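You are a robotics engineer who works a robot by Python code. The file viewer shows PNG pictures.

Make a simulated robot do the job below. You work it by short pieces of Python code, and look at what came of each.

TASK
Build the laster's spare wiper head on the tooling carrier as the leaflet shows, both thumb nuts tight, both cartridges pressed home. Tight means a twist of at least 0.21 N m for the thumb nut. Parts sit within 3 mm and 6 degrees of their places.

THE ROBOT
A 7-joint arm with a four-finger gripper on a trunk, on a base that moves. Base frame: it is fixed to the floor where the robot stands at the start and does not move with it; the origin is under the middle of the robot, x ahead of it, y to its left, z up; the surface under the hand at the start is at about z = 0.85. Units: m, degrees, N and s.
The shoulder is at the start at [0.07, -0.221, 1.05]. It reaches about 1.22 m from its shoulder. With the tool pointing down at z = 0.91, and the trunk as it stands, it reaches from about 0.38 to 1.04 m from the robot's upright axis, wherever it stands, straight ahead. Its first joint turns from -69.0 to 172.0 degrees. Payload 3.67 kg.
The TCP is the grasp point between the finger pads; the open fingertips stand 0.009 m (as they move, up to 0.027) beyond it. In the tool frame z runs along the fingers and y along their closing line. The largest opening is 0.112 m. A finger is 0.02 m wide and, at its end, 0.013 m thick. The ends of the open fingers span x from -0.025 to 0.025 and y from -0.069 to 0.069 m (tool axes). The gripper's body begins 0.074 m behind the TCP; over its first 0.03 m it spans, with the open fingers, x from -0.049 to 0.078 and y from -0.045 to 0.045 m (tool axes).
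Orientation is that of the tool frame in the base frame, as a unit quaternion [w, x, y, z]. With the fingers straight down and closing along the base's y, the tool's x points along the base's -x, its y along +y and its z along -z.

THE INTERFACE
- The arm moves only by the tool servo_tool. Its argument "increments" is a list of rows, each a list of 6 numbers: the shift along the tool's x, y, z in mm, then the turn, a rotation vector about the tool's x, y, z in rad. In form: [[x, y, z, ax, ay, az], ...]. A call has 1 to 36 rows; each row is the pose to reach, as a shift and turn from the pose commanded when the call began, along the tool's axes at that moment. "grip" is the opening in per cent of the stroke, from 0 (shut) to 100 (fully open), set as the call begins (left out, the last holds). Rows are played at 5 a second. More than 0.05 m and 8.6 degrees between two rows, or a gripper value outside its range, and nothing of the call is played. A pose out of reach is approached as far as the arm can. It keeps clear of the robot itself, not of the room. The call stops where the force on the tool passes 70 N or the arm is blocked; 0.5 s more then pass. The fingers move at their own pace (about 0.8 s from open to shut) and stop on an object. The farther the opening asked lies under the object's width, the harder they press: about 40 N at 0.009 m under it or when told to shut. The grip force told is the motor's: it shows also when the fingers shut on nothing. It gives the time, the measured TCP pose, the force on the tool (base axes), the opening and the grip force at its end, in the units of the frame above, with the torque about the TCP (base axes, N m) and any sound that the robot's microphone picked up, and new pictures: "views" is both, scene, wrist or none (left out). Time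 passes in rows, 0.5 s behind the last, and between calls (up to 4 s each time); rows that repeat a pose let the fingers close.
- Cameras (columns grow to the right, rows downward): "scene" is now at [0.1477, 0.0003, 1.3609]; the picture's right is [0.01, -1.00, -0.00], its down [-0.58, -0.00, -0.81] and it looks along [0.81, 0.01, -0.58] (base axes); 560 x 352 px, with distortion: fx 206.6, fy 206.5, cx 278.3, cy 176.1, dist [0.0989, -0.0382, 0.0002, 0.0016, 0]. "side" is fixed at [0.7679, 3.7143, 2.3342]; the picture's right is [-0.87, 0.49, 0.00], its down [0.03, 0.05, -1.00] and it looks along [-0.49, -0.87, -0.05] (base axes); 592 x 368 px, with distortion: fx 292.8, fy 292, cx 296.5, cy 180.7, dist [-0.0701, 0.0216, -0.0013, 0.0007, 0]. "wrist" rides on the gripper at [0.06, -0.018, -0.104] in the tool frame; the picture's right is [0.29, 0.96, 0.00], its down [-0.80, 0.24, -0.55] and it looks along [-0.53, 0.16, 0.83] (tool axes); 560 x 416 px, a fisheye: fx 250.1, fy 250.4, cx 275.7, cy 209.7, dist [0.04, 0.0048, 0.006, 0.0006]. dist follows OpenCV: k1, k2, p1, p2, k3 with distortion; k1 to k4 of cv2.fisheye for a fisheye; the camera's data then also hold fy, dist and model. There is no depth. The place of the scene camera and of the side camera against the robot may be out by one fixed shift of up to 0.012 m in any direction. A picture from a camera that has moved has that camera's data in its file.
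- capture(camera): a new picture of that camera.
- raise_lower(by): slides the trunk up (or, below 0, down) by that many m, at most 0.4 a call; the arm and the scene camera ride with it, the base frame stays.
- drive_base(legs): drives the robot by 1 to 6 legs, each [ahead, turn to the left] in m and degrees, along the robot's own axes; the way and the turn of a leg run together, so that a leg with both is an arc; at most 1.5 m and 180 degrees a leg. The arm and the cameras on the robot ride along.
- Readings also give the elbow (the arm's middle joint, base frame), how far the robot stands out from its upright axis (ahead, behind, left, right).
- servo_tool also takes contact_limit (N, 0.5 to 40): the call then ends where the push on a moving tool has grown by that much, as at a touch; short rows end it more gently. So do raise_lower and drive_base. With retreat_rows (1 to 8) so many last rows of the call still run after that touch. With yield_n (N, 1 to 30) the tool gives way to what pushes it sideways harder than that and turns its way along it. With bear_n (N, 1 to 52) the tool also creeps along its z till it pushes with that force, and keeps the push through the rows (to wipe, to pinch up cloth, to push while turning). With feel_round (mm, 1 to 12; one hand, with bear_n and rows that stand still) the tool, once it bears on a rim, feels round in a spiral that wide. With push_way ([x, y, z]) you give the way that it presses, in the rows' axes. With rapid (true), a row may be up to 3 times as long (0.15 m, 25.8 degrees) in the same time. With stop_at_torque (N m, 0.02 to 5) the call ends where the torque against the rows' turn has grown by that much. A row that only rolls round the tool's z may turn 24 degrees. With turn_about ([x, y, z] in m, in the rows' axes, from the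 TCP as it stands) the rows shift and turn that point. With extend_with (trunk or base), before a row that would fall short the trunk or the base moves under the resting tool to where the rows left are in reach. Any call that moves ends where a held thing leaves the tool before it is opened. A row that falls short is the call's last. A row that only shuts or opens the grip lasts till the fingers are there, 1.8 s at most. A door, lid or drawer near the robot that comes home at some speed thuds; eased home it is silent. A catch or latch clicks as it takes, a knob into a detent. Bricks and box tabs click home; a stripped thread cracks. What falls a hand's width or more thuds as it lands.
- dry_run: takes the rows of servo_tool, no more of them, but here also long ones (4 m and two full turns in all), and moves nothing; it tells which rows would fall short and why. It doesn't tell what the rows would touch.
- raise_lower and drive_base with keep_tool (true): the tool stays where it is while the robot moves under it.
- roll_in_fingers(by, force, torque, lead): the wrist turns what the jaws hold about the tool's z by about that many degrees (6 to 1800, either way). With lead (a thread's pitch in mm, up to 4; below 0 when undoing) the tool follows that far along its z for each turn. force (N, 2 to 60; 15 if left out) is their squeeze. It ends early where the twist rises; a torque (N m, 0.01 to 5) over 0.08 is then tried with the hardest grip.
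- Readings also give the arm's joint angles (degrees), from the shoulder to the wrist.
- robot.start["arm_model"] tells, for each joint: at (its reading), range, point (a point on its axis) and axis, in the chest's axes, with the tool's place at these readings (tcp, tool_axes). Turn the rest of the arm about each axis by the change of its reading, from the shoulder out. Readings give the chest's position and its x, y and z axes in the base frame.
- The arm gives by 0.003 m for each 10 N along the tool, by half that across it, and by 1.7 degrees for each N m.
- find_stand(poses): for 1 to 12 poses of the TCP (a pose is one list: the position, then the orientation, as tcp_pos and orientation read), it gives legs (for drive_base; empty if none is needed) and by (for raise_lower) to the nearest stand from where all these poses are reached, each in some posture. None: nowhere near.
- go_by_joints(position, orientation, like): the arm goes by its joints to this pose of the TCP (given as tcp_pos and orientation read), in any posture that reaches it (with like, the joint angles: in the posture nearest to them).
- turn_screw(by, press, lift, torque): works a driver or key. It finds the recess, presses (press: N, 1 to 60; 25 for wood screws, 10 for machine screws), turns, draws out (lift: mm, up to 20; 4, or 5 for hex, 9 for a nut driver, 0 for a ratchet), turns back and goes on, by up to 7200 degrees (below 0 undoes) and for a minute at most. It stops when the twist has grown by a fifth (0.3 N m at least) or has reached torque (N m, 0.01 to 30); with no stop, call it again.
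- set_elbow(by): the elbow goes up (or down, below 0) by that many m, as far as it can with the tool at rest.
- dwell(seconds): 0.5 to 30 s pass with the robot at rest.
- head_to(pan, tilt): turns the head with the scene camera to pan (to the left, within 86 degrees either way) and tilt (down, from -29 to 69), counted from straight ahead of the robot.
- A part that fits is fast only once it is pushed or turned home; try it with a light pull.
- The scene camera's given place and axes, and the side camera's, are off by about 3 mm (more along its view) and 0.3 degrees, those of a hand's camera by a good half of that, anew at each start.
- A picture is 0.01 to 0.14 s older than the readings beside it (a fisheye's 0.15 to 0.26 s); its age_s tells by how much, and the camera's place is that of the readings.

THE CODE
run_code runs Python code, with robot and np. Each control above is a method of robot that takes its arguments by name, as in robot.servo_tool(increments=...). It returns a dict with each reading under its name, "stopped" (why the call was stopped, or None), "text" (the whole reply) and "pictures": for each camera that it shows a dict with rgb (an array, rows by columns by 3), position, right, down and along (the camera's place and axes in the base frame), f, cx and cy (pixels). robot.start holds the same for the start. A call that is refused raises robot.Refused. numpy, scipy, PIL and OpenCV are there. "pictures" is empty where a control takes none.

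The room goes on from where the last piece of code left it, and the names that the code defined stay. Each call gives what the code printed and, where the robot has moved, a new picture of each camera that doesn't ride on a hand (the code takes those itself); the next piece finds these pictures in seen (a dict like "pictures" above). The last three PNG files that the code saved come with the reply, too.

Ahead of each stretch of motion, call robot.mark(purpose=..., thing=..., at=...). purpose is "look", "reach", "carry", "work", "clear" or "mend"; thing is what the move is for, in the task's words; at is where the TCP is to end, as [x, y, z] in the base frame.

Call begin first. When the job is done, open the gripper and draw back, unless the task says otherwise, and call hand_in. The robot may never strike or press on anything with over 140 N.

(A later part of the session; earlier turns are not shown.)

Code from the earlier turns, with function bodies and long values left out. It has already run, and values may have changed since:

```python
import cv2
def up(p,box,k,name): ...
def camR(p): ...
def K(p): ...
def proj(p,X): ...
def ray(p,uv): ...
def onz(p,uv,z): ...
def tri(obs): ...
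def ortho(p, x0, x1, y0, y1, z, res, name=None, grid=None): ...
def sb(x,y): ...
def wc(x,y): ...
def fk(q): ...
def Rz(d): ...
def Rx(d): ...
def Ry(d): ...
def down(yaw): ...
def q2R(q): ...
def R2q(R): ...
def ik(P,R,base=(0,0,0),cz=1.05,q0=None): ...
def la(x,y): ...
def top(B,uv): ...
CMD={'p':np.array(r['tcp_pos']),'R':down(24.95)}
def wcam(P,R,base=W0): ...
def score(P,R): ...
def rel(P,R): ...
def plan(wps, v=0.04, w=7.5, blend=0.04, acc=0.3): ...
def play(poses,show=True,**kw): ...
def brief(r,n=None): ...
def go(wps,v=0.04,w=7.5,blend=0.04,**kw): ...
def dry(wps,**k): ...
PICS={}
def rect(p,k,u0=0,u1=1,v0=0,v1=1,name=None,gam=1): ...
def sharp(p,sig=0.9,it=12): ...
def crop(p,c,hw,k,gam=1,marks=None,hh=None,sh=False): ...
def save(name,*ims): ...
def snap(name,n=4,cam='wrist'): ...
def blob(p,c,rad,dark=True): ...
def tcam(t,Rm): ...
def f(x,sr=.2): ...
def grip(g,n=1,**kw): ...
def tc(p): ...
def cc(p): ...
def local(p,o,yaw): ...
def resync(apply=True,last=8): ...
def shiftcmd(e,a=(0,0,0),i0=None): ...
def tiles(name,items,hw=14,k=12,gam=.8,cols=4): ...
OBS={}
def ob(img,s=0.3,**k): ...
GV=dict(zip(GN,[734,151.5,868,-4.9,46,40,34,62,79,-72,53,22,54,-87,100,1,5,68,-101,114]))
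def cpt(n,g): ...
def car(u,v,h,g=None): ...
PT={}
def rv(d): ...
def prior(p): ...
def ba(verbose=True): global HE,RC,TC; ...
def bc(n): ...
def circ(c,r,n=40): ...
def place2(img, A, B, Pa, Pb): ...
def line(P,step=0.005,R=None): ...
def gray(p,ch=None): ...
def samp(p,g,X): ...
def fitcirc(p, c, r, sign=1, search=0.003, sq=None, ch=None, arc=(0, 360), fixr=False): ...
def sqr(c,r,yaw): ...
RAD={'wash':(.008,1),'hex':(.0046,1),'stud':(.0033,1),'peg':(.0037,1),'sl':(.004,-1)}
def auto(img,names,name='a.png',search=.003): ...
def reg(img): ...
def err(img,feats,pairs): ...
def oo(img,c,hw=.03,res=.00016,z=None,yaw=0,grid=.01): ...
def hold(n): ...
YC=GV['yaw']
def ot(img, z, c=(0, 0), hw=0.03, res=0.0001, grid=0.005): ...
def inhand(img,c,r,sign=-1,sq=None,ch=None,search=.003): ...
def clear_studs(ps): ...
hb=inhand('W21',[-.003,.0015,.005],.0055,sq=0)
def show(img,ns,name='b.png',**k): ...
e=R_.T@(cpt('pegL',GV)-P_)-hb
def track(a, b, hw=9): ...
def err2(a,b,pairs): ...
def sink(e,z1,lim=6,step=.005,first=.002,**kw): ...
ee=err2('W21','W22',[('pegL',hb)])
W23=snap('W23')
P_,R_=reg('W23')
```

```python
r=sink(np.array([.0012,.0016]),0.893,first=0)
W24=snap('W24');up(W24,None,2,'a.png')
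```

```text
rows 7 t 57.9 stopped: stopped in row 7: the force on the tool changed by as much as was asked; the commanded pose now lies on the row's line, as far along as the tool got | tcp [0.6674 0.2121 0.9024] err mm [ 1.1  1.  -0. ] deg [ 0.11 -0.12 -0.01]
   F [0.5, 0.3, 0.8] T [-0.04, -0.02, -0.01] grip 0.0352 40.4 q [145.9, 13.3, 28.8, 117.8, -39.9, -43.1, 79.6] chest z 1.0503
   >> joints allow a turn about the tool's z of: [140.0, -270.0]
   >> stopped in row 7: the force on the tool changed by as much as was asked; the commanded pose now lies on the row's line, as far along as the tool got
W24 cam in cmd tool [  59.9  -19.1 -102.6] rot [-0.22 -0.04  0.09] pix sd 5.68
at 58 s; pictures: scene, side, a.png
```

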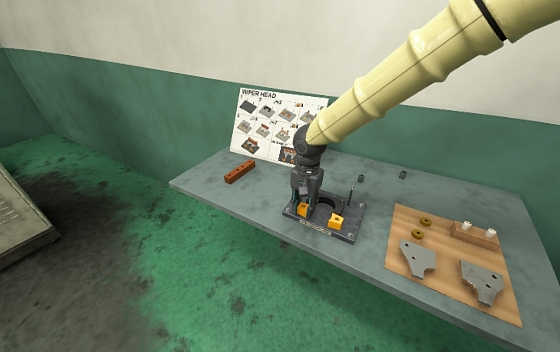

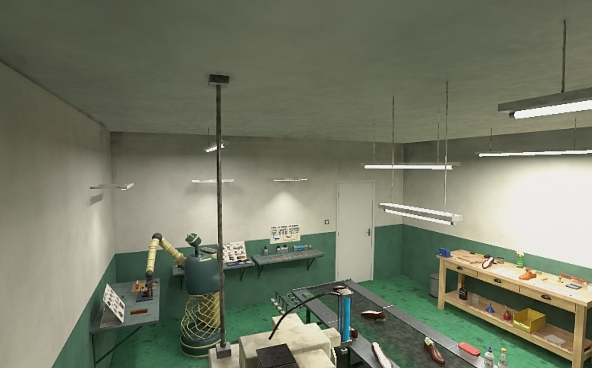

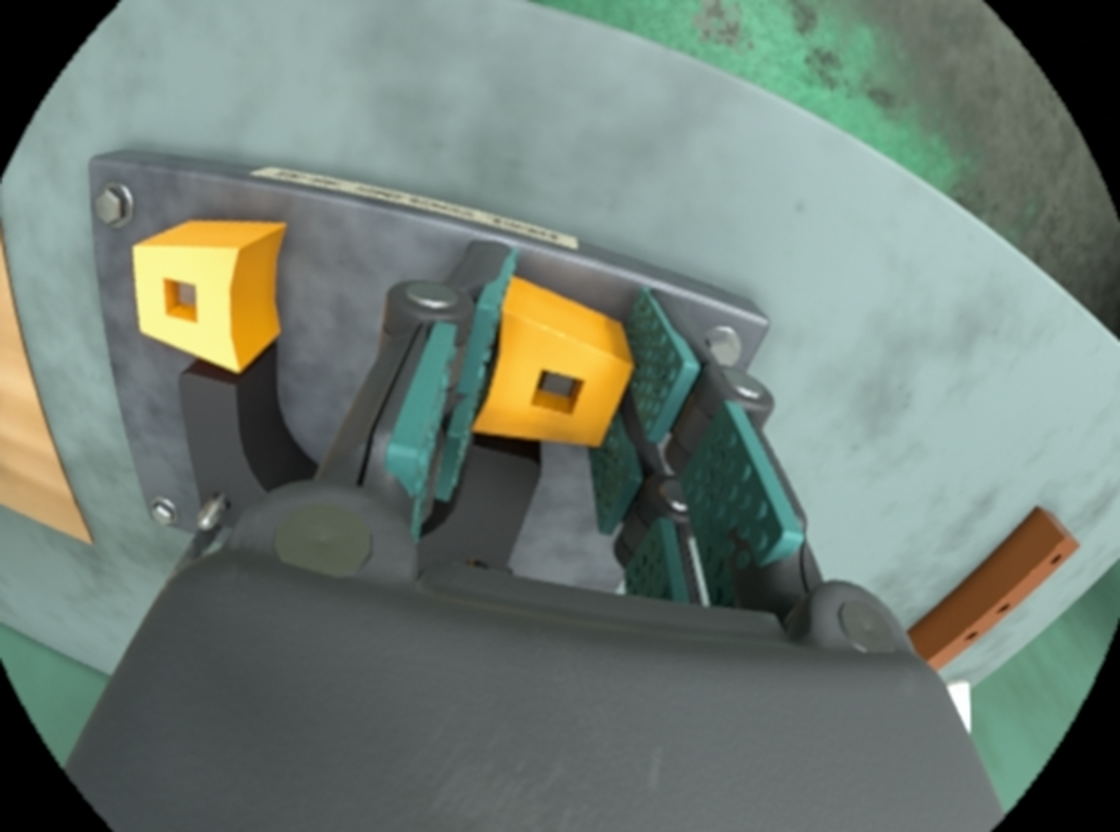

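```python
track('W23','W24');P_,R_=reg('W24');print((R_.T@(cpt('pegL',GV)-P_)-hb)*1000)
robot.mark(purpose='clear',thing='second yellow side block',at=list(CMD['p']+[0,0,0.06]))
r=grip(42)
Gs=np.r_[PT['slA'][:2],0.882];YL=YC+28;YR=YC-28
robot.mark(purpose='reach',thing='first spacer',at=list(Gs))
wp=[(np.r_[CMD['p'][:2],0.975],CMD['R'],0.03,0.03),([0.80,0.143,1.015],down(10),0.08),(Gs+[0,0,0.075],down(YL),0.03),(Gs+[0,0,0.04],down(YL))]
ps=plan(wp);print(clear_studs(ps));assert clear_studs(ps)>.012
r=play(ps)
W25=snap('W25');up(W25,None,2,'a.png');auto('W25',['slA'],None);P_,R_=reg('W25');print(R_.T@(PT['slA']-P_))
```

```text
lost studbL 0.89
W24 n 4 vs cmd [-0.85 -0.11 -0.08] [ 0.11 -0.06 -0.07] max res 1.3
[0.2242 0.772  6.994 ]
rows 1 t 58.4 stopped: None | tcp [0.6656 0.2101 0.9022] err mm [-0.7 -1.  -0.2] deg [ 0.11 -0.12 -0.01]
   F [-0.2, -0.1, 1.0] T [-0.01, 0.01, -0.01] grip 0.0474 0.0 q [145.9, 13.3, 28.8, 117.9, -39.9, -43.0, 79.6] chest z 1.0504
   >> mean force: [0.18, 0.29, 0.42]
   >> joints allow a turn about the tool's z of: [140.0, -270.0]
0.017861581662357087
rows 14 t 61.8 stopped: None | tcp [0.9438 0.0713 0.9218] err mm [-1.1  0.9 -0.2] deg [ 0.27 -0.18 -0.12]
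   F [-0.2, 0.2, -1.0] T [0.0, -0.03, -0.01] grip 0.0468 0.1 q [134.1, 32.9, 28.6, 89.8, -49.1, -63.1, 28.3] chest z 1.0506
   >> joints allow a turn about the tool's z of: [200.0, -210.0]
W25 cam in cmd tool [  61.7  -19.2 -104.7] rot [-0.09 -0.07  0.11] pix sd 1.57
  slA [0.02 0.84] r 4.16 res 0.06 con 54 
W25 n 1 vs cmd [-0.57 -0.65  0.06] [ 0.15 -0.09 -0.06] max res 0.3
[-0.0007  0.0003  0.0451]
at 62 s; pictures: scene, side, a.png
```

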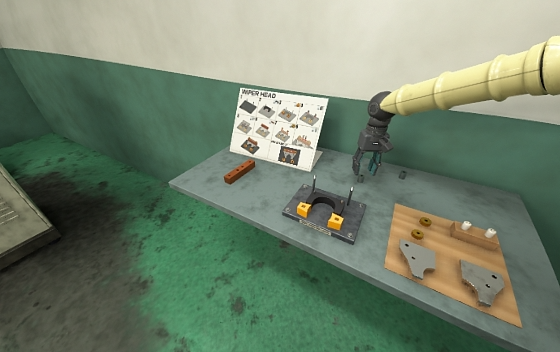

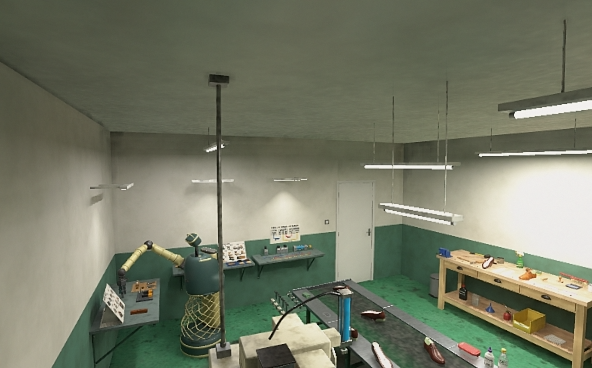

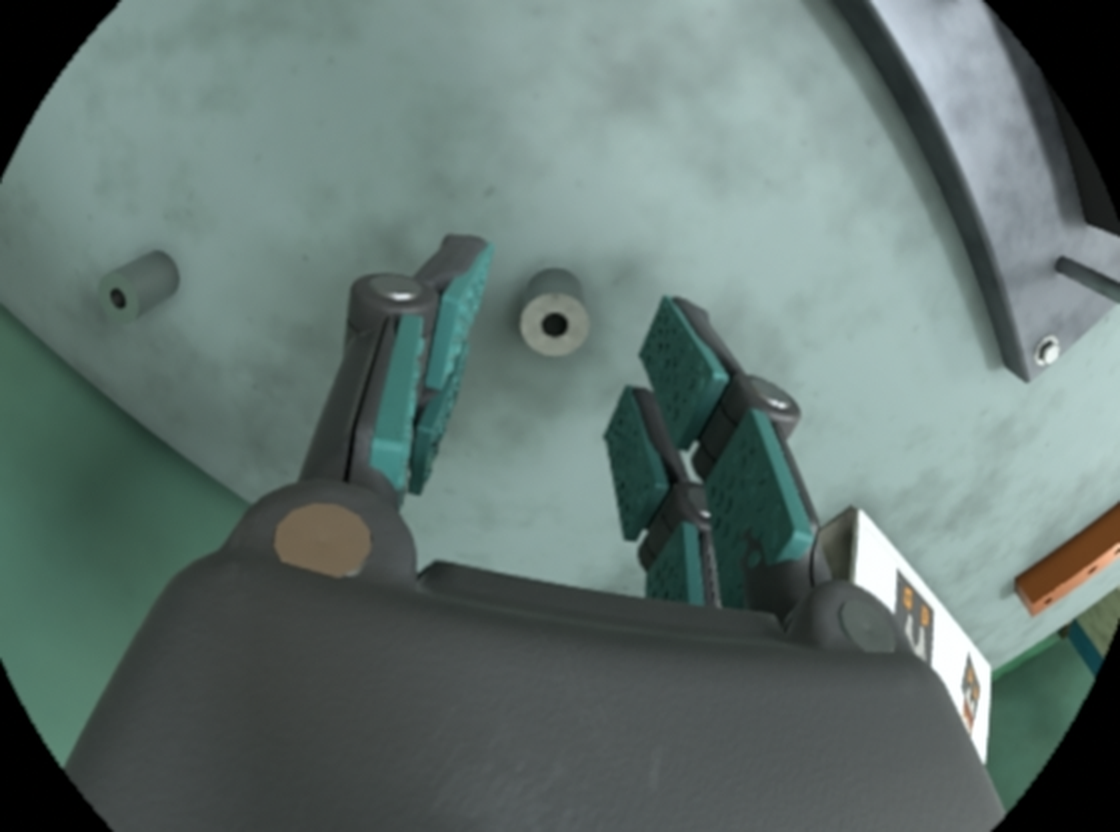

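```python
Gs2=Gs+CMD['R']@[-0.0004,0.0002,0]
r=go([(Gs2,down(YL))],v=0.02)
r=grip(0)
snap('W26',2);inhand('W26',[0,0,.005],.0042)
robot.mark(purpose='carry',thing='first spacer',at=list(cpt('studbL',GV)+[0,0,.033]))
r=go([(Gs2+[0,0,0.012],down(YL))],v=0.02)
W27=snap('W27');hs=inhand('W27',[0,0,.005],.0042);save('a.png',crop(W27,(280,185),70,6,.7,hh=85))
```

```text
rows 6 t 63.3 stopped: None | tcp [0.9457 0.071  0.8837] err mm [0.6 0.3 1.7] deg [ 0.27 -0.18 -0.12]
   F [-0.6, -0.4, 0.7] T [-0.01, 0.0, 0.02] grip 0.0468 0.1 q [131.9, 32.4, 27.4, 90.3, -49.7, -59.8, 28.6] chest z 1.0506
   >> joints allow a turn about the tool's z of: [200.0, -210.0]
rows 1 t 64.4 stopped: None | tcp [0.9455 0.0711 0.8835] err mm [0.4 0.4 1.5] deg [ 0.27 -0.18 -0.12]
   F [-0.5, 0.0, -0.3] T [-0.02, -0.01, 0.02] grip 0.0184 40.3 q [131.6, 32.8, 28.0, 90.4, -50.3, -60.1, 28.9] chest z 1.0504
   >> mean force: [0.3, -0.32, 0.03]
   >> joints allow a turn about the tool's z of: [200.0, -210.0]
W26 cam in cmd tool [  61.3  -17.7 -105. ] rot [-0.15 -0.12  0.04] pix sd 3.92
  in hand [ 0.41 -0.2   5.  ] r 4.23 res 0.07 con 34
rows 3 t 65.2 stopped: None | tcp [0.9448 0.0733 0.8948] err mm [-0.3  2.6  0.8] deg [ 0.25 -0.07 -0.12]
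   F [0.0, -0.3, -1.3] T [0.0, 0.01, -0.02] grip 0.0184 39.5 q [132.3, 32.6, 28.1, 89.9, -49.6, -61.1, 28.5] chest z 1.0504
   >> joints allow a turn about the tool's z of: [200.0, -210.0]
W27 cam in cmd tool [  60.5  -18.7 -105.7] rot [-0.14 -0.05  0.15] pix sd 1.31
  in hand [ 0.42 -0.2   5.  ] r 4.26 res 0.06 con 36
crop origin 210 100 k 6
at 65 s; pictures: scene, side, a.png
```

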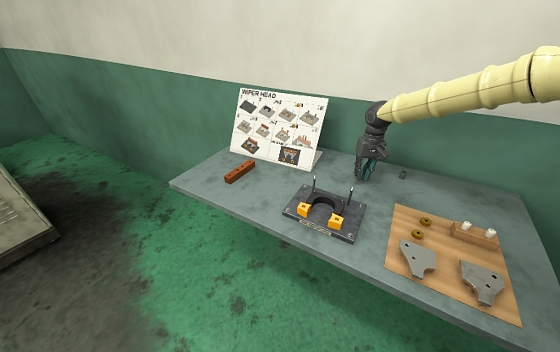

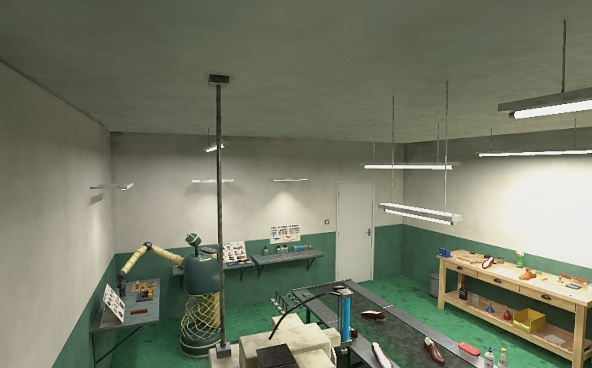

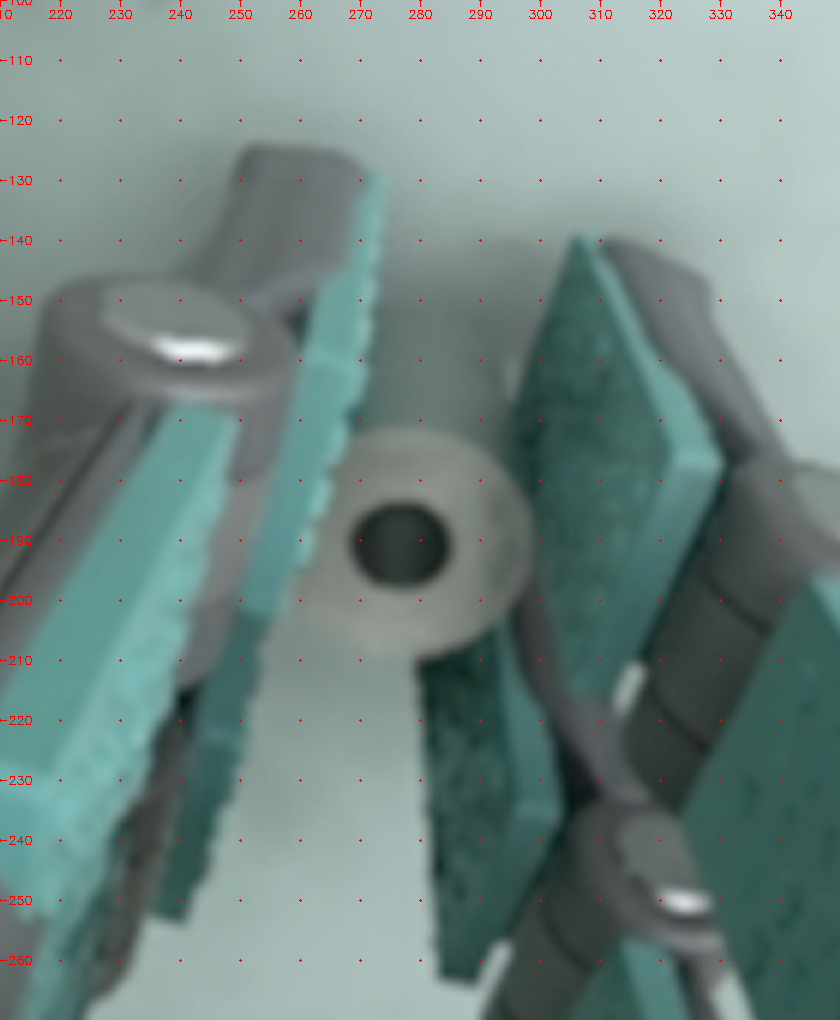

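```python
Pt=cpt('studL',GV)+[0,0,0.034]
wp=[(np.r_[Gs2[:2],0.975],down(YL),0.06),(Pt+[0,0,0.04],down(YL),0.025),(Pt+[0,0,0.004],down(YL),None,0.02)]
r=go(wp,v=0.035)
W28=snap('W28');up(W28,None,2,'a.png');hs=inhand('W28',[0,0,.006],.0042)
auto('W28',['washFR','washFL','studR'],'c.png');P_,R_=reg('W28');print((R_.T@(cpt('studL',GV)-P_)-hs)*1000)
show('W28',['pinL','studbL','washFL','hexFL','washFR','pinR','studR','studbR'])
```

```text
rows 13 t 68.3 stopped: None | tcp [0.7748 0.2131 0.9882] err mm [0.5 0.3 1. ] deg [ 0.38 -0.16 -0.12]
   F [0.5, 0.6, -0.4] T [-0.01, 0.01, -0.03] grip 0.0184 40.2 q [142.3, 21.9, 35.0, 102.8, -42.7, -60.6, 45.3] chest z 1.0504
   >> joints allow a turn about the tool's z of: [170.0, -230.0]
W28 cam in cmd tool [  61.3  -18.7 -103.8] rot [-0.19 -0.09  0.19] pix sd 2.49
  in hand [-0.16 -0.05  6.  ] r 4.31 res 0.07 con 38
  washFR [ 1.03 -0.87] r 7.53 res 0.5 con 17 LEFT OUT
  washFL [5.08 0.61] r 9.16 res 0.52 con 5 LEFT OUT
  studR [ 0.92 -0.39] r 2.96 res 0.06 con 30 
W28 n 1 vs cmd [-0.73  0.28  0.07] [ 0.25 -0.07 -0.12] max res 0.3
[-0.2907 -0.6341 32.0711]
pinL [292.97  98.12]
studbL [275.37 130.13]
washFL [288.6  171.45]
hexFL [288.8  173.25]
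washFR [126.2   32.56]
pinR [195.45  10.14]
studR [118.57  33.01]
studbR [170.26  38.18]
at 68 s; pictures: scene, side, a.png, c.png, b.png
```

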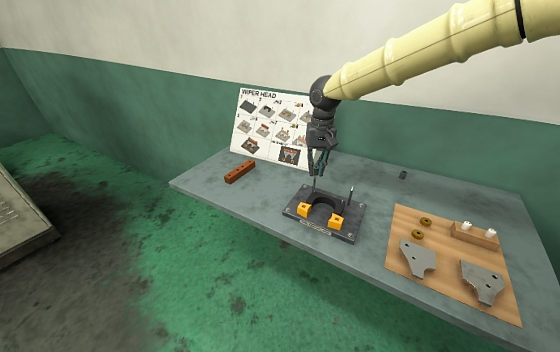

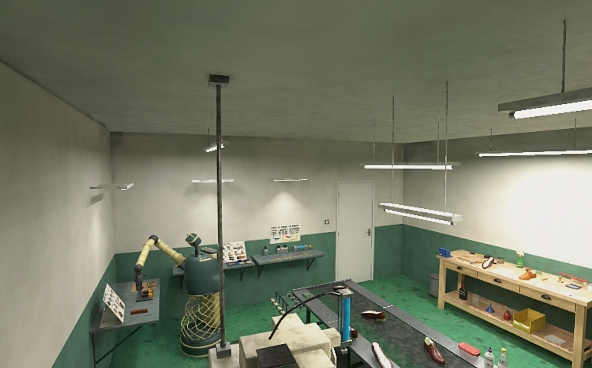

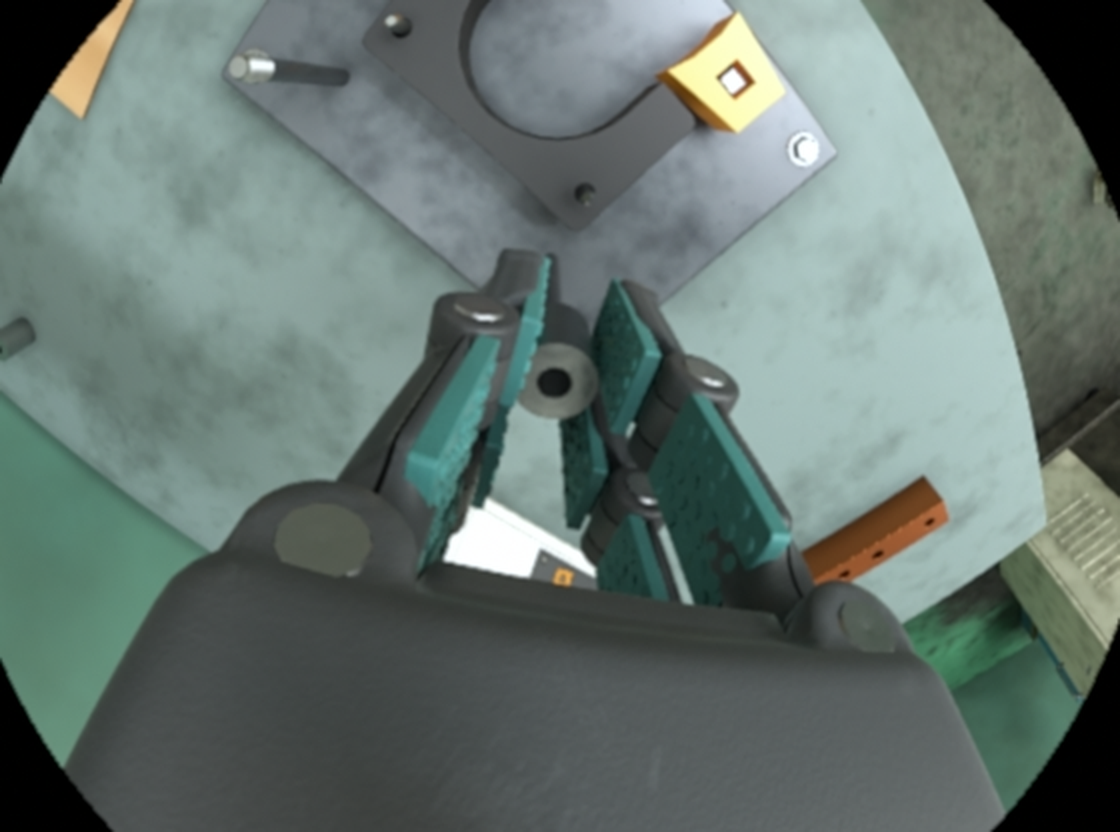

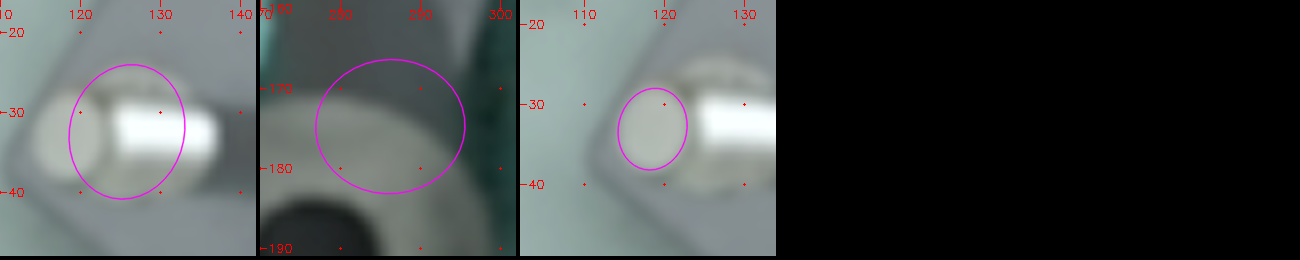

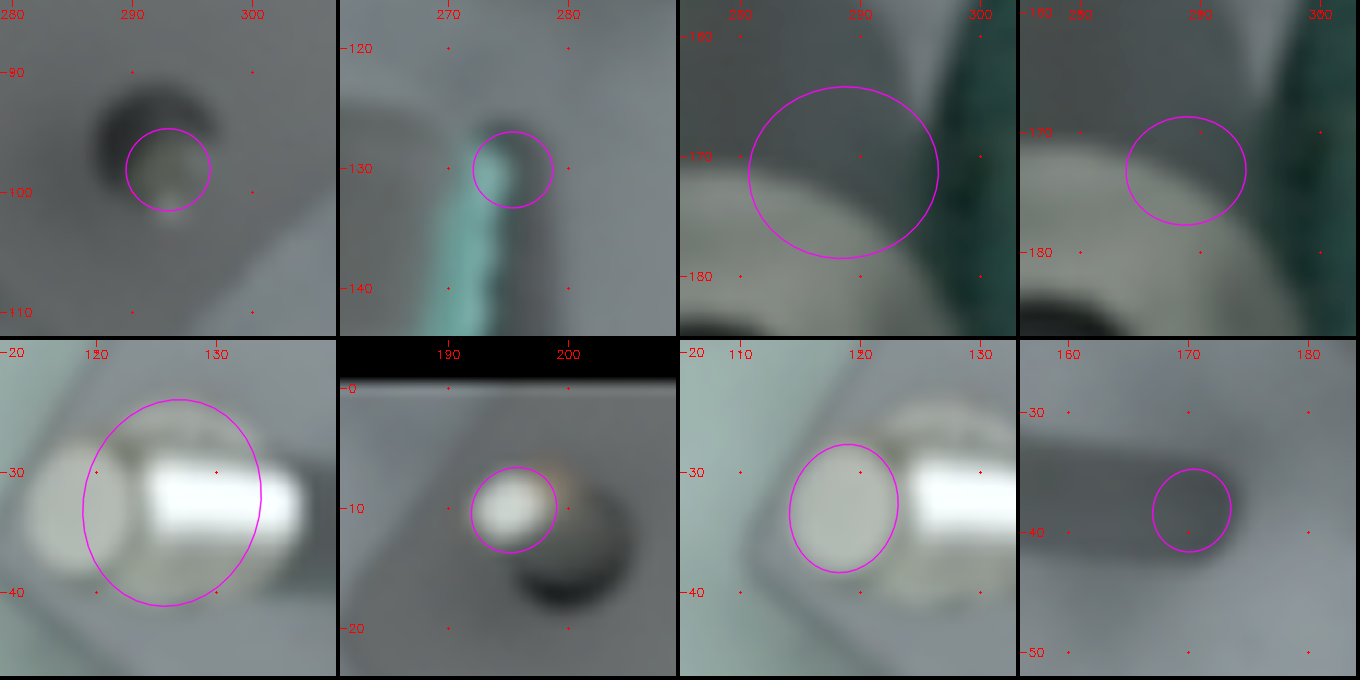

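```python
auto('W28',['washNL','pegL'],None,search=.0015);ob('W28',.4,studbR=(170.6,38.6),corFR=(110.8,37.3));P_,R_=reg('W28');e=R_.T@(cpt('studL',GV)-P_)-hs;print(e*1000)
assert np.abs(e[:2]).max()<.0012
r=sink(e,0.898,first=.001)
W29=snap('W29');up(W29,None,2,'a.png')
```

```text
washNL [0.03 0.34] r 7.73 res 0.06 con 40 
  pegL [-0.15  0.14] r 3.86 res 0.06 con 99 
W28 n 5 vs cmd [-0.71  0.18  0.  ] [ 0.18 -0.07 -0.13] max res 1.5
[-0.331  -0.4914 32.0013]
rows 19 t 72.8 stopped: stopped in row 19: the force on the tool changed by as much as was asked; the commanded pose now lies on the row's line, as far along as the tool got | tcp [0.7754 0.2132 0.904 ] err mm [ 0.6  0.7 -0. ] deg [ 0.27 -0.18 -0.12]
   F [0.0, -0.2, 1.0] T [-0.01, 0.0, 0.0] grip 0.0184 39.4 q [137.4, 20.4, 32.2, 105.0, -46.3, -52.9, 47.5] chest z 1.0502
   >> joints allow a turn about the tool's z of: [170.0, -230.0]
   >> stopped in row 19: the force on the tool changed by as much as was asked; the commanded pose now lies on the row's line, as far along as the tool got
W29 cam in cmd tool [  60.9  -18.3 -102.6] rot [-0.08 -0.19  0.13] pix sd 5.76
at 73 s; pictures: scene, side, a.png
```

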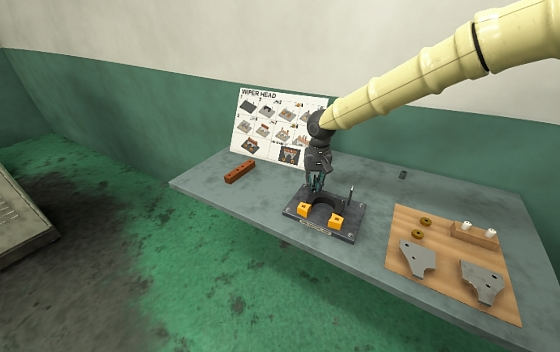

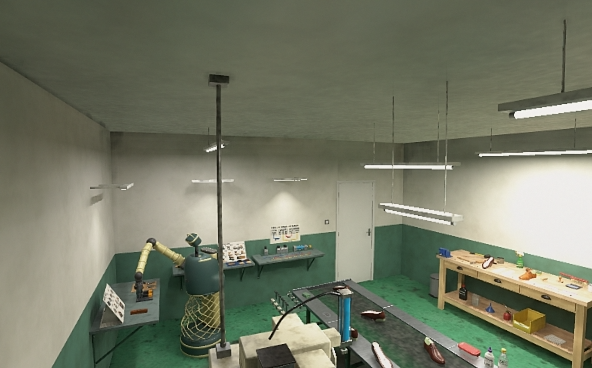

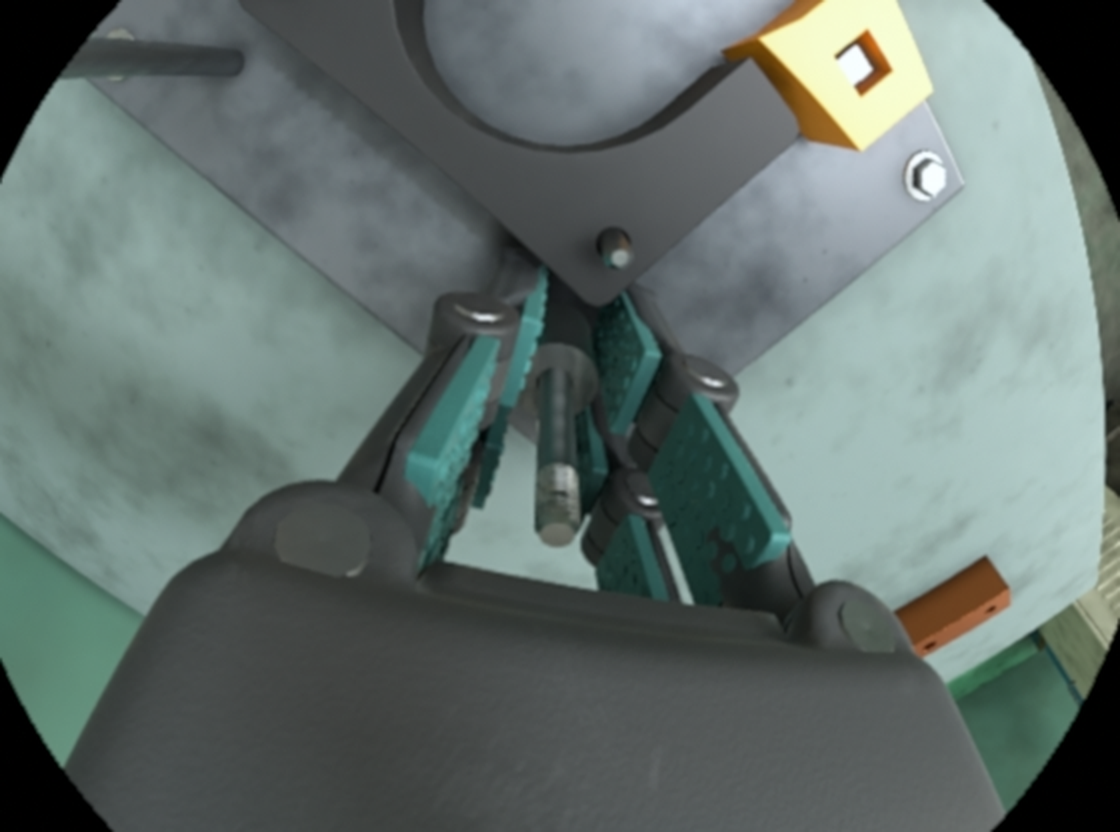

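```python
auto('W29',['washNL','studL'],None,search=.002);ob('W29',.4,studbR=(116,31.3));reg('W29')
robot.mark(purpose='clear',thing='first spacer',at=list(CMD['p']+[0,0,0.09]))
r=grip(38)
Gs=np.r_[PT['slB'][:2],0.882]
robot.mark(purpose='reach',thing='second spacer',at=list(Gs))
wp=[(np.r_[CMD['p'][:2],1.005],CMD['R'],0.025,0.03),([0.93,0.04,1.0],down(5),0.08),(Gs+[0,0,0.075],down(YC),0.03),(Gs+[0,0,0.04],down(YC))]
r=go(wp)
W30=snap('W30');up(W30,None,2,'a.png');auto('W30',['slB'],None);P_,R_=reg('W30');e=R_.T@(PT['slB']-P_);print(e)
```

```text
washNL [-0.17  0.41] r 7.62 res 0.12 con 50 
  studL [-2.17  0.75] r 2.9 res 0.74 con 5 LEFT OUT
W29 n 2 vs cmd [-0.14  0.3  -0.96] [ 0.18 -0.15 -0.09] max res 0.3
rows 1 t 73.6 stopped: None | tcp [0.7751 0.2136 0.9038] err mm [ 0.3  1.1 -0.2] deg [ 0.27 -0.18 -0.12]
   F [-0.1, -1.2, -0.7] T [0.0, 0.0, 0.0] grip 0.0421 0.1 q [137.3, 20.3, 32.3, 105.0, -46.3, -52.9, 47.5] chest z 1.0503
   >> mean force: [0.06, 0.04, 0.17]
   >> joints allow a turn about the tool's z of: [170.0, -230.0]
rows 17 t 77.5 stopped: None | tcp [ 1.0403 -0.0748  0.9225] err mm [ 1.6 -2.   0.5] deg [ 0.11 -0.12 -0.24]
   F [-0.2, 0.0, -0.3] T [-0.01, -0.03, 0.0] grip 0.0421 0.0 q [133.9, 37.4, 19.7, 77.9, -44.6, -65.7, 38.3] chest z 1.0502
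   >> joints allow a turn about the tool's z of: [190.0, -220.0]
W30 cam in cmd tool [  59.3  -17.9 -103.7] rot [-0.13 -0.03  0.16] pix sd 3.94
  slB [0.35 0.3 ] r 4.23 res 0.06 con 46 
W30 n 1 vs cmd [ 0.7  -0.72 -0.07] [ 0.09 -0.09 -0.11] max res 0.2
[0.0008 0.0006 0.0452]
at 77 s; pictures: scene, side, a.png
```

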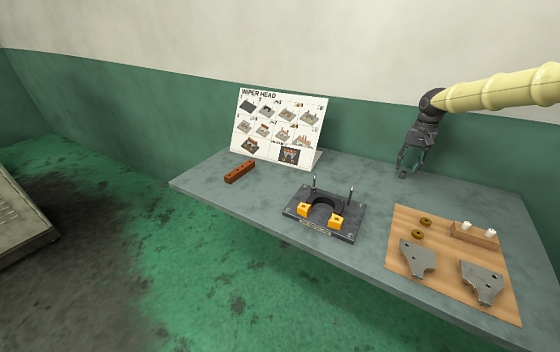

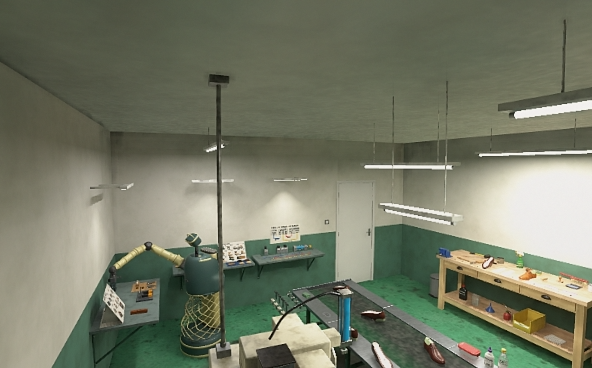

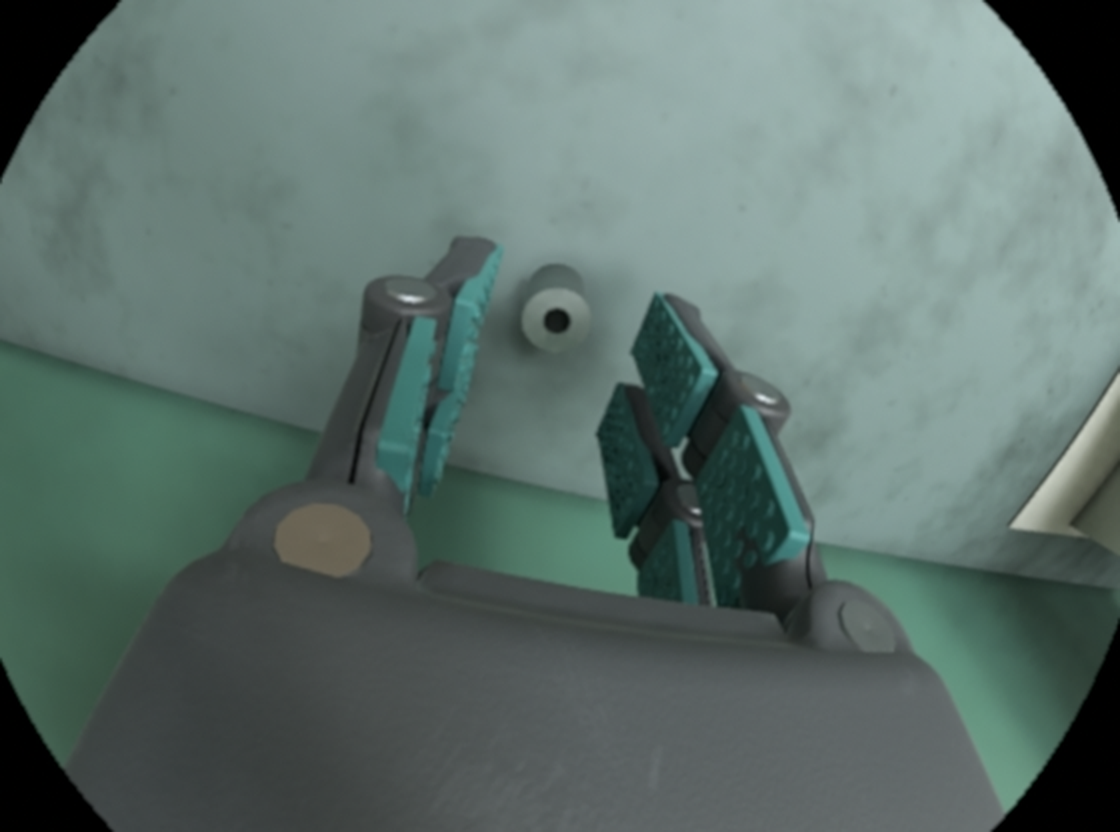

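```python
Gs2=Gs+CMD['R']@np.r_[e[:2]*.6,0]
r=go([(Gs2,down(YC))],v=0.02)
r=grip(0);assert .017<r['grip_width']<.021
robot.mark(purpose='carry',thing='second spacer',at=list(cpt('studbR',GV)+[0,0,.033]))
Pt=cpt('studR',GV)+[0,0,0.034]
wp=[(np.r_[Gs2[:2],0.965],down(YC),0.05),(Pt+[0,0,0.04],down(YR),0.025),(Pt+[0,0,0.004],down(YR),None,0.02)]
r=go(wp,v=0.035)
W31=snap('W31');up(W31,None,2,'a.png');hs=inhand('W31',[0,0,.006],.0042)
auto('W31',['washFR','washNL','pegR','pegL'],'c.png',search=.002);P_,R_=reg('W31');e=R_.T@(cpt('studR',GV)-P_)-hs;print(e*1000)
```

```text
rows 6 t 78.9 stopped: None | tcp [ 1.0378 -0.072   0.8812] err mm [-0.4  0.4 -0.8] deg [ 0.11 -0.12 -0.12]
   F [0.3, 0.0, 1.3] T [-0.01, -0.02, 0.03] grip 0.0421 0.0 q [131.3, 37.8, 19.7, 78.8, -45.6, -62.6, 39.0] chest z 1.0503
   >> joints allow a turn about the tool's z of: [190.0, -220.0]
rows 1 t 79.7 stopped: None | tcp [ 1.0377 -0.0723  0.8811] err mm [-0.5  0.1 -0.9] deg [ 0.22 -0.12 -0.12]
   F [0.6, 0.4, 0.3] T [0.01, -0.01, 0.02] grip 0.0181 39.5 q [131.4, 37.8, 19.7, 78.9, -45.5, -62.6, 39.0] chest z 1.0503
   >> mean force: [0.3, -0.24, 0.28]
   >> joints allow a turn about the tool's z of: [190.0, -220.0]
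rows 16 t 83.4 stopped: None | tcp [0.7638 0.0899 0.986 ] err mm [-0.1  1.2 -1.2] deg [ 0.25  0.05 -0.18]
   F [-0.5, -0.8, -0.4] T [-0.03, 0.03, -0.01] grip 0.0181 39.7 q [154.9, 22.8, 17.7, 113.1, -35.2, -52.9, 88.6] chest z 1.05
   >> joints allow a turn about the tool's z of: [130.0, -280.0]
W31 cam in cmd tool [  60.5  -20.2 -103.3] rot [-0.25  0.35  0.22] pix sd 4.97
  in hand [-1.22  0.36  6.  ] r 4.4 res 0.08 con 32
  washFR [ 3.62 -2.68] r 7.4 res 0.74 con 4 LEFT OUT
  washNL [-2.36 -2.33] r 8.63 res 0.83 con 1 LEFT OUT
  pegR [1.07 0.86] r 3.77 res 0.08 con 111 
  pegL [1.7  2.58] r 4.45 res 0.45 con 0 LEFT OUT
W31 n 1 vs cmd [-1.26 -0.57 -0.61] [ 0.19  0.07 -0.08] max res 0.6
[ 0.369   0.7235 31.3901]
at 83 s; pictures: scene, side, a.png, c.png
```

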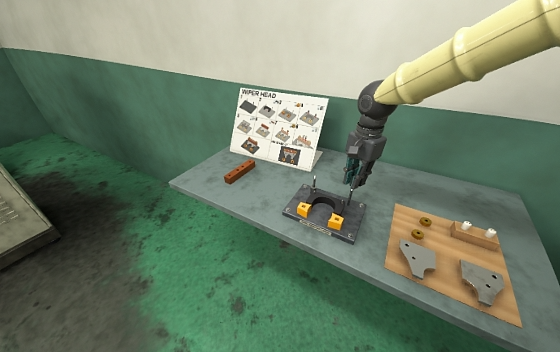

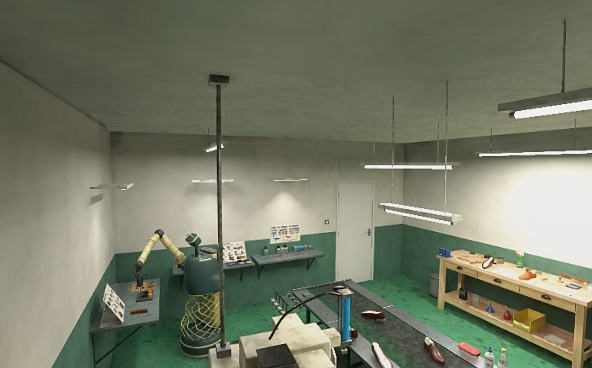

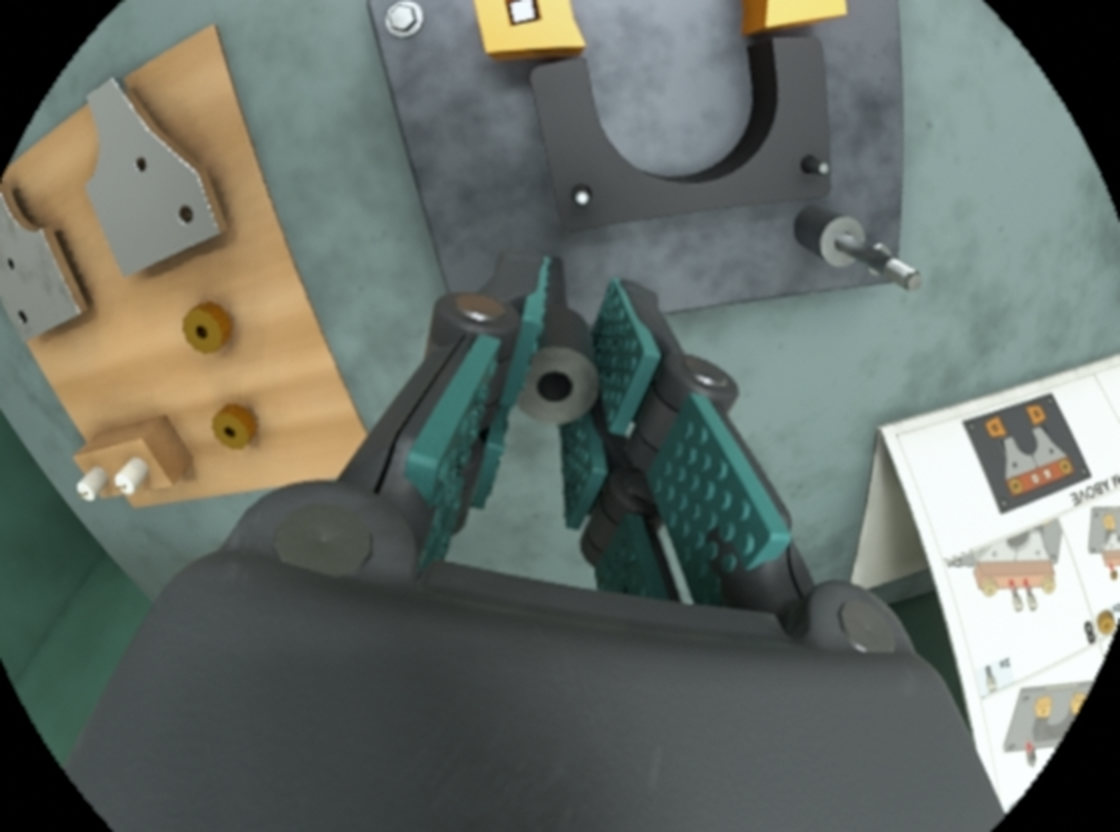

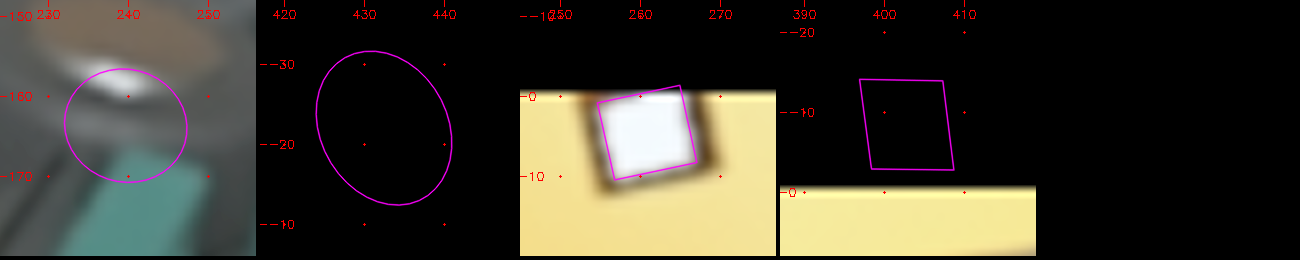

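```python
hs=inhand('W31',[0,0,.004],.0042)
RAD['pin']=(.0018,1)
auto('W31',['washNR','pinR','studL'],'c.png',search=.0015);P_,R_=reg('W31');e=R_.T@(cpt('studR',GV)-P_)-hs;print(e*1000)
assert np.abs(e[:2]).max()<.0016
r=sink(e,0.896,first=.001)
W32=snap('W32');up(W32,None,2,'a.png')
```

```text
in hand [-0.12  0.02  4.  ] r 4.32 res 0.07 con 32
  washNR [ 0.36 -0.23] r 7.69 res 0.13 con 52 
  pinR [0.21 0.23] r 1.91 res 0.04 con 90 
  studL [-0.37 -0.64] r 2.52 res 0.26 con 8 
W31 n 4 vs cmd [-1.38 -0.63 -0.15] [ 0.23  0.06 -0.12] max res 1.4
[-0.8149  1.1516 33.8551]
rows 20 t 85.2 stopped: stopped in row 7: the force on the tool changed by as much as was asked; the commanded pose now lies on the row's line, as far along as the tool got | tcp [0.7653 0.0903 0.9684] err mm [ 0.1  1.1 -0. ] deg [ 0.25  0.05 -0.18]
   F [-1.5, 0.8, 1.5] T [0.0, 0.03, 0.01] grip 0.0181 40.3 q [153.5, 22.1, 16.9, 113.4, -35.4, -50.6, 88.4] chest z 1.05
   >> joints allow a turn about the tool's z of: [130.0, -280.0]
   >> stopped in row 7: the force on the tool changed by as much as was asked; the commanded pose now lies on the row's line, as far along as the tool got
W32 cam in cmd tool [  61.2  -19.3 -102.3] rot [-0.16  0.33  0.24] pix sd 3.31
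at 85 s; pictures: scene, side, c.png, a.png
```

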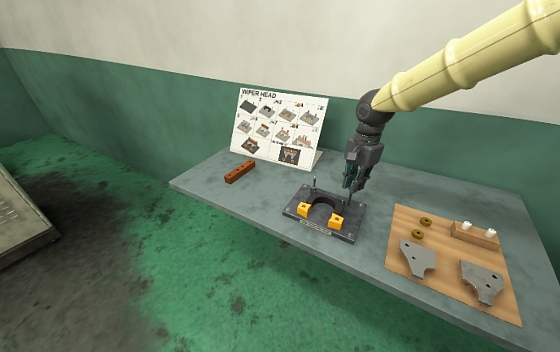

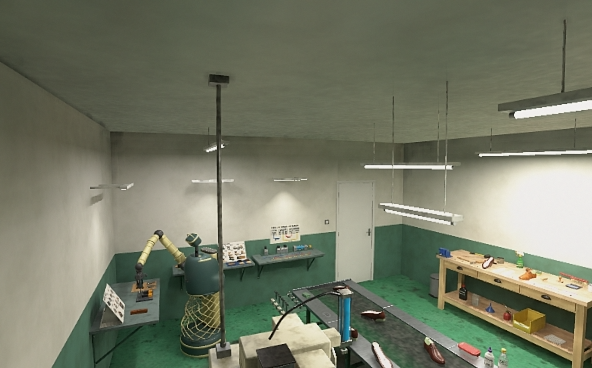

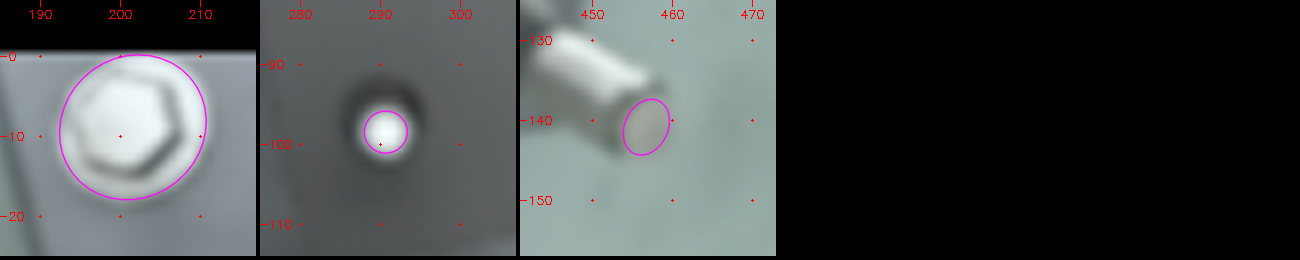

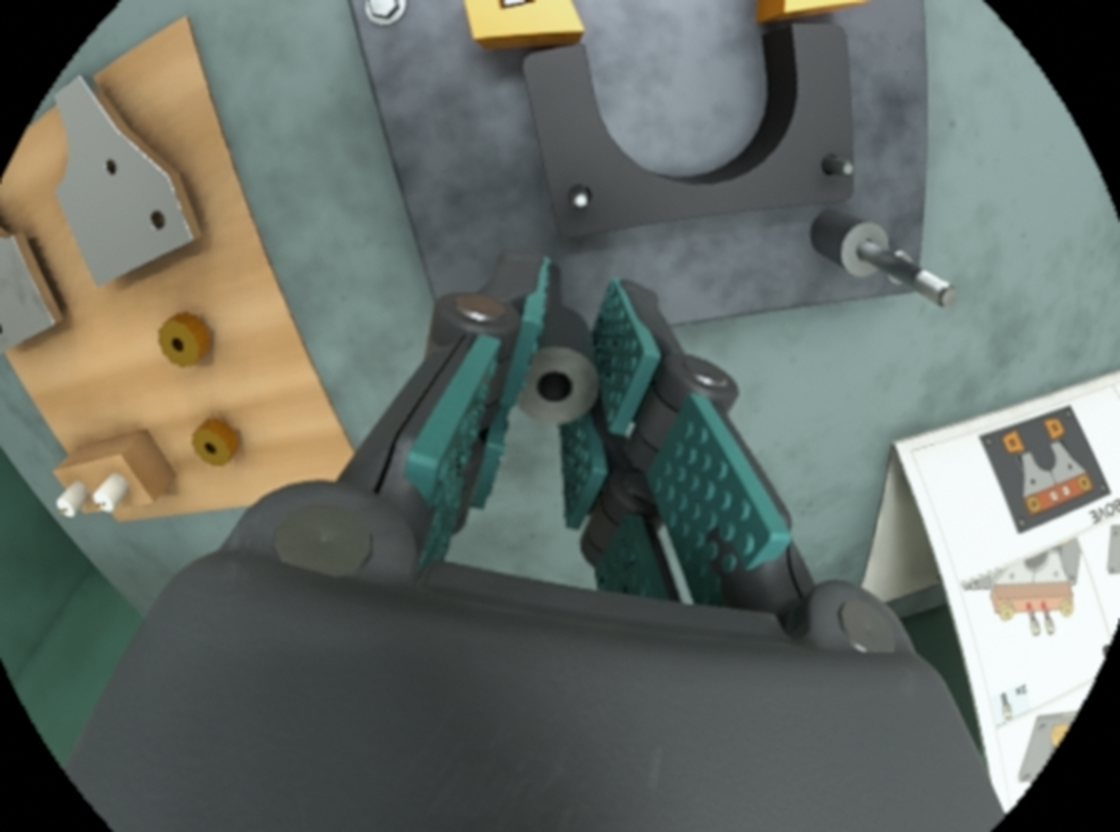

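```python
track('W31','W32');auto('W32',['pinR'],None,search=.0015);P_,R_=reg('W32');e=R_.T@(cpt('studR',GV)-P_)-hs;print(e*1000,R_@np.r_[e[:2],0]*1000)
d=CMD['R'].T@np.array([-.0007,.0003,0])
r=sink(d,0.896,first=0)
W33=snap('W33');up(W33,None,2,'a.png')
```

```text
lost pegR 0.76
  lost washNR 0.87
  pinR [0.13 0.88] r 1.76 res 0.04 con 85 
W32 n 2 vs cmd [-0.51 -0.34 -0.59] [ 0.17  0.04 -0.11] max res 0.5
[ 0.6414 -0.6457 14.596 ] [-0.8893 -0.1934  0.0001]
rows 16 t 86.3 stopped: stopped in row 3: the force on the tool changed by as much as was asked; the commanded pose now lies on the row's line, as far along as the tool got | tcp [0.7646 0.0909 0.9675] err mm [ 0.1  1.4 -0. ] deg [ 0.11 -0.03 -0.18]
   F [-0.5, -1.1, 1.8] T [-0.06, 0.01, -0.01] grip 0.0181 39.7 q [153.6, 21.8, 16.8, 113.4, -35.2, -50.6, 88.3] chest z 1.05
   >> joints allow a turn about the tool's z of: [130.0, -280.0]
   >> stopped in row 3: the force on the tool changed by as much as was asked; the commanded pose now lies on the row's line, as far along as the tool got
W33 cam in cmd tool [  59.5  -17.9 -104.7] rot [-0.12  0.21  0.33] pix sd 1.96
at 86 s; pictures: scene, side, a.png
```

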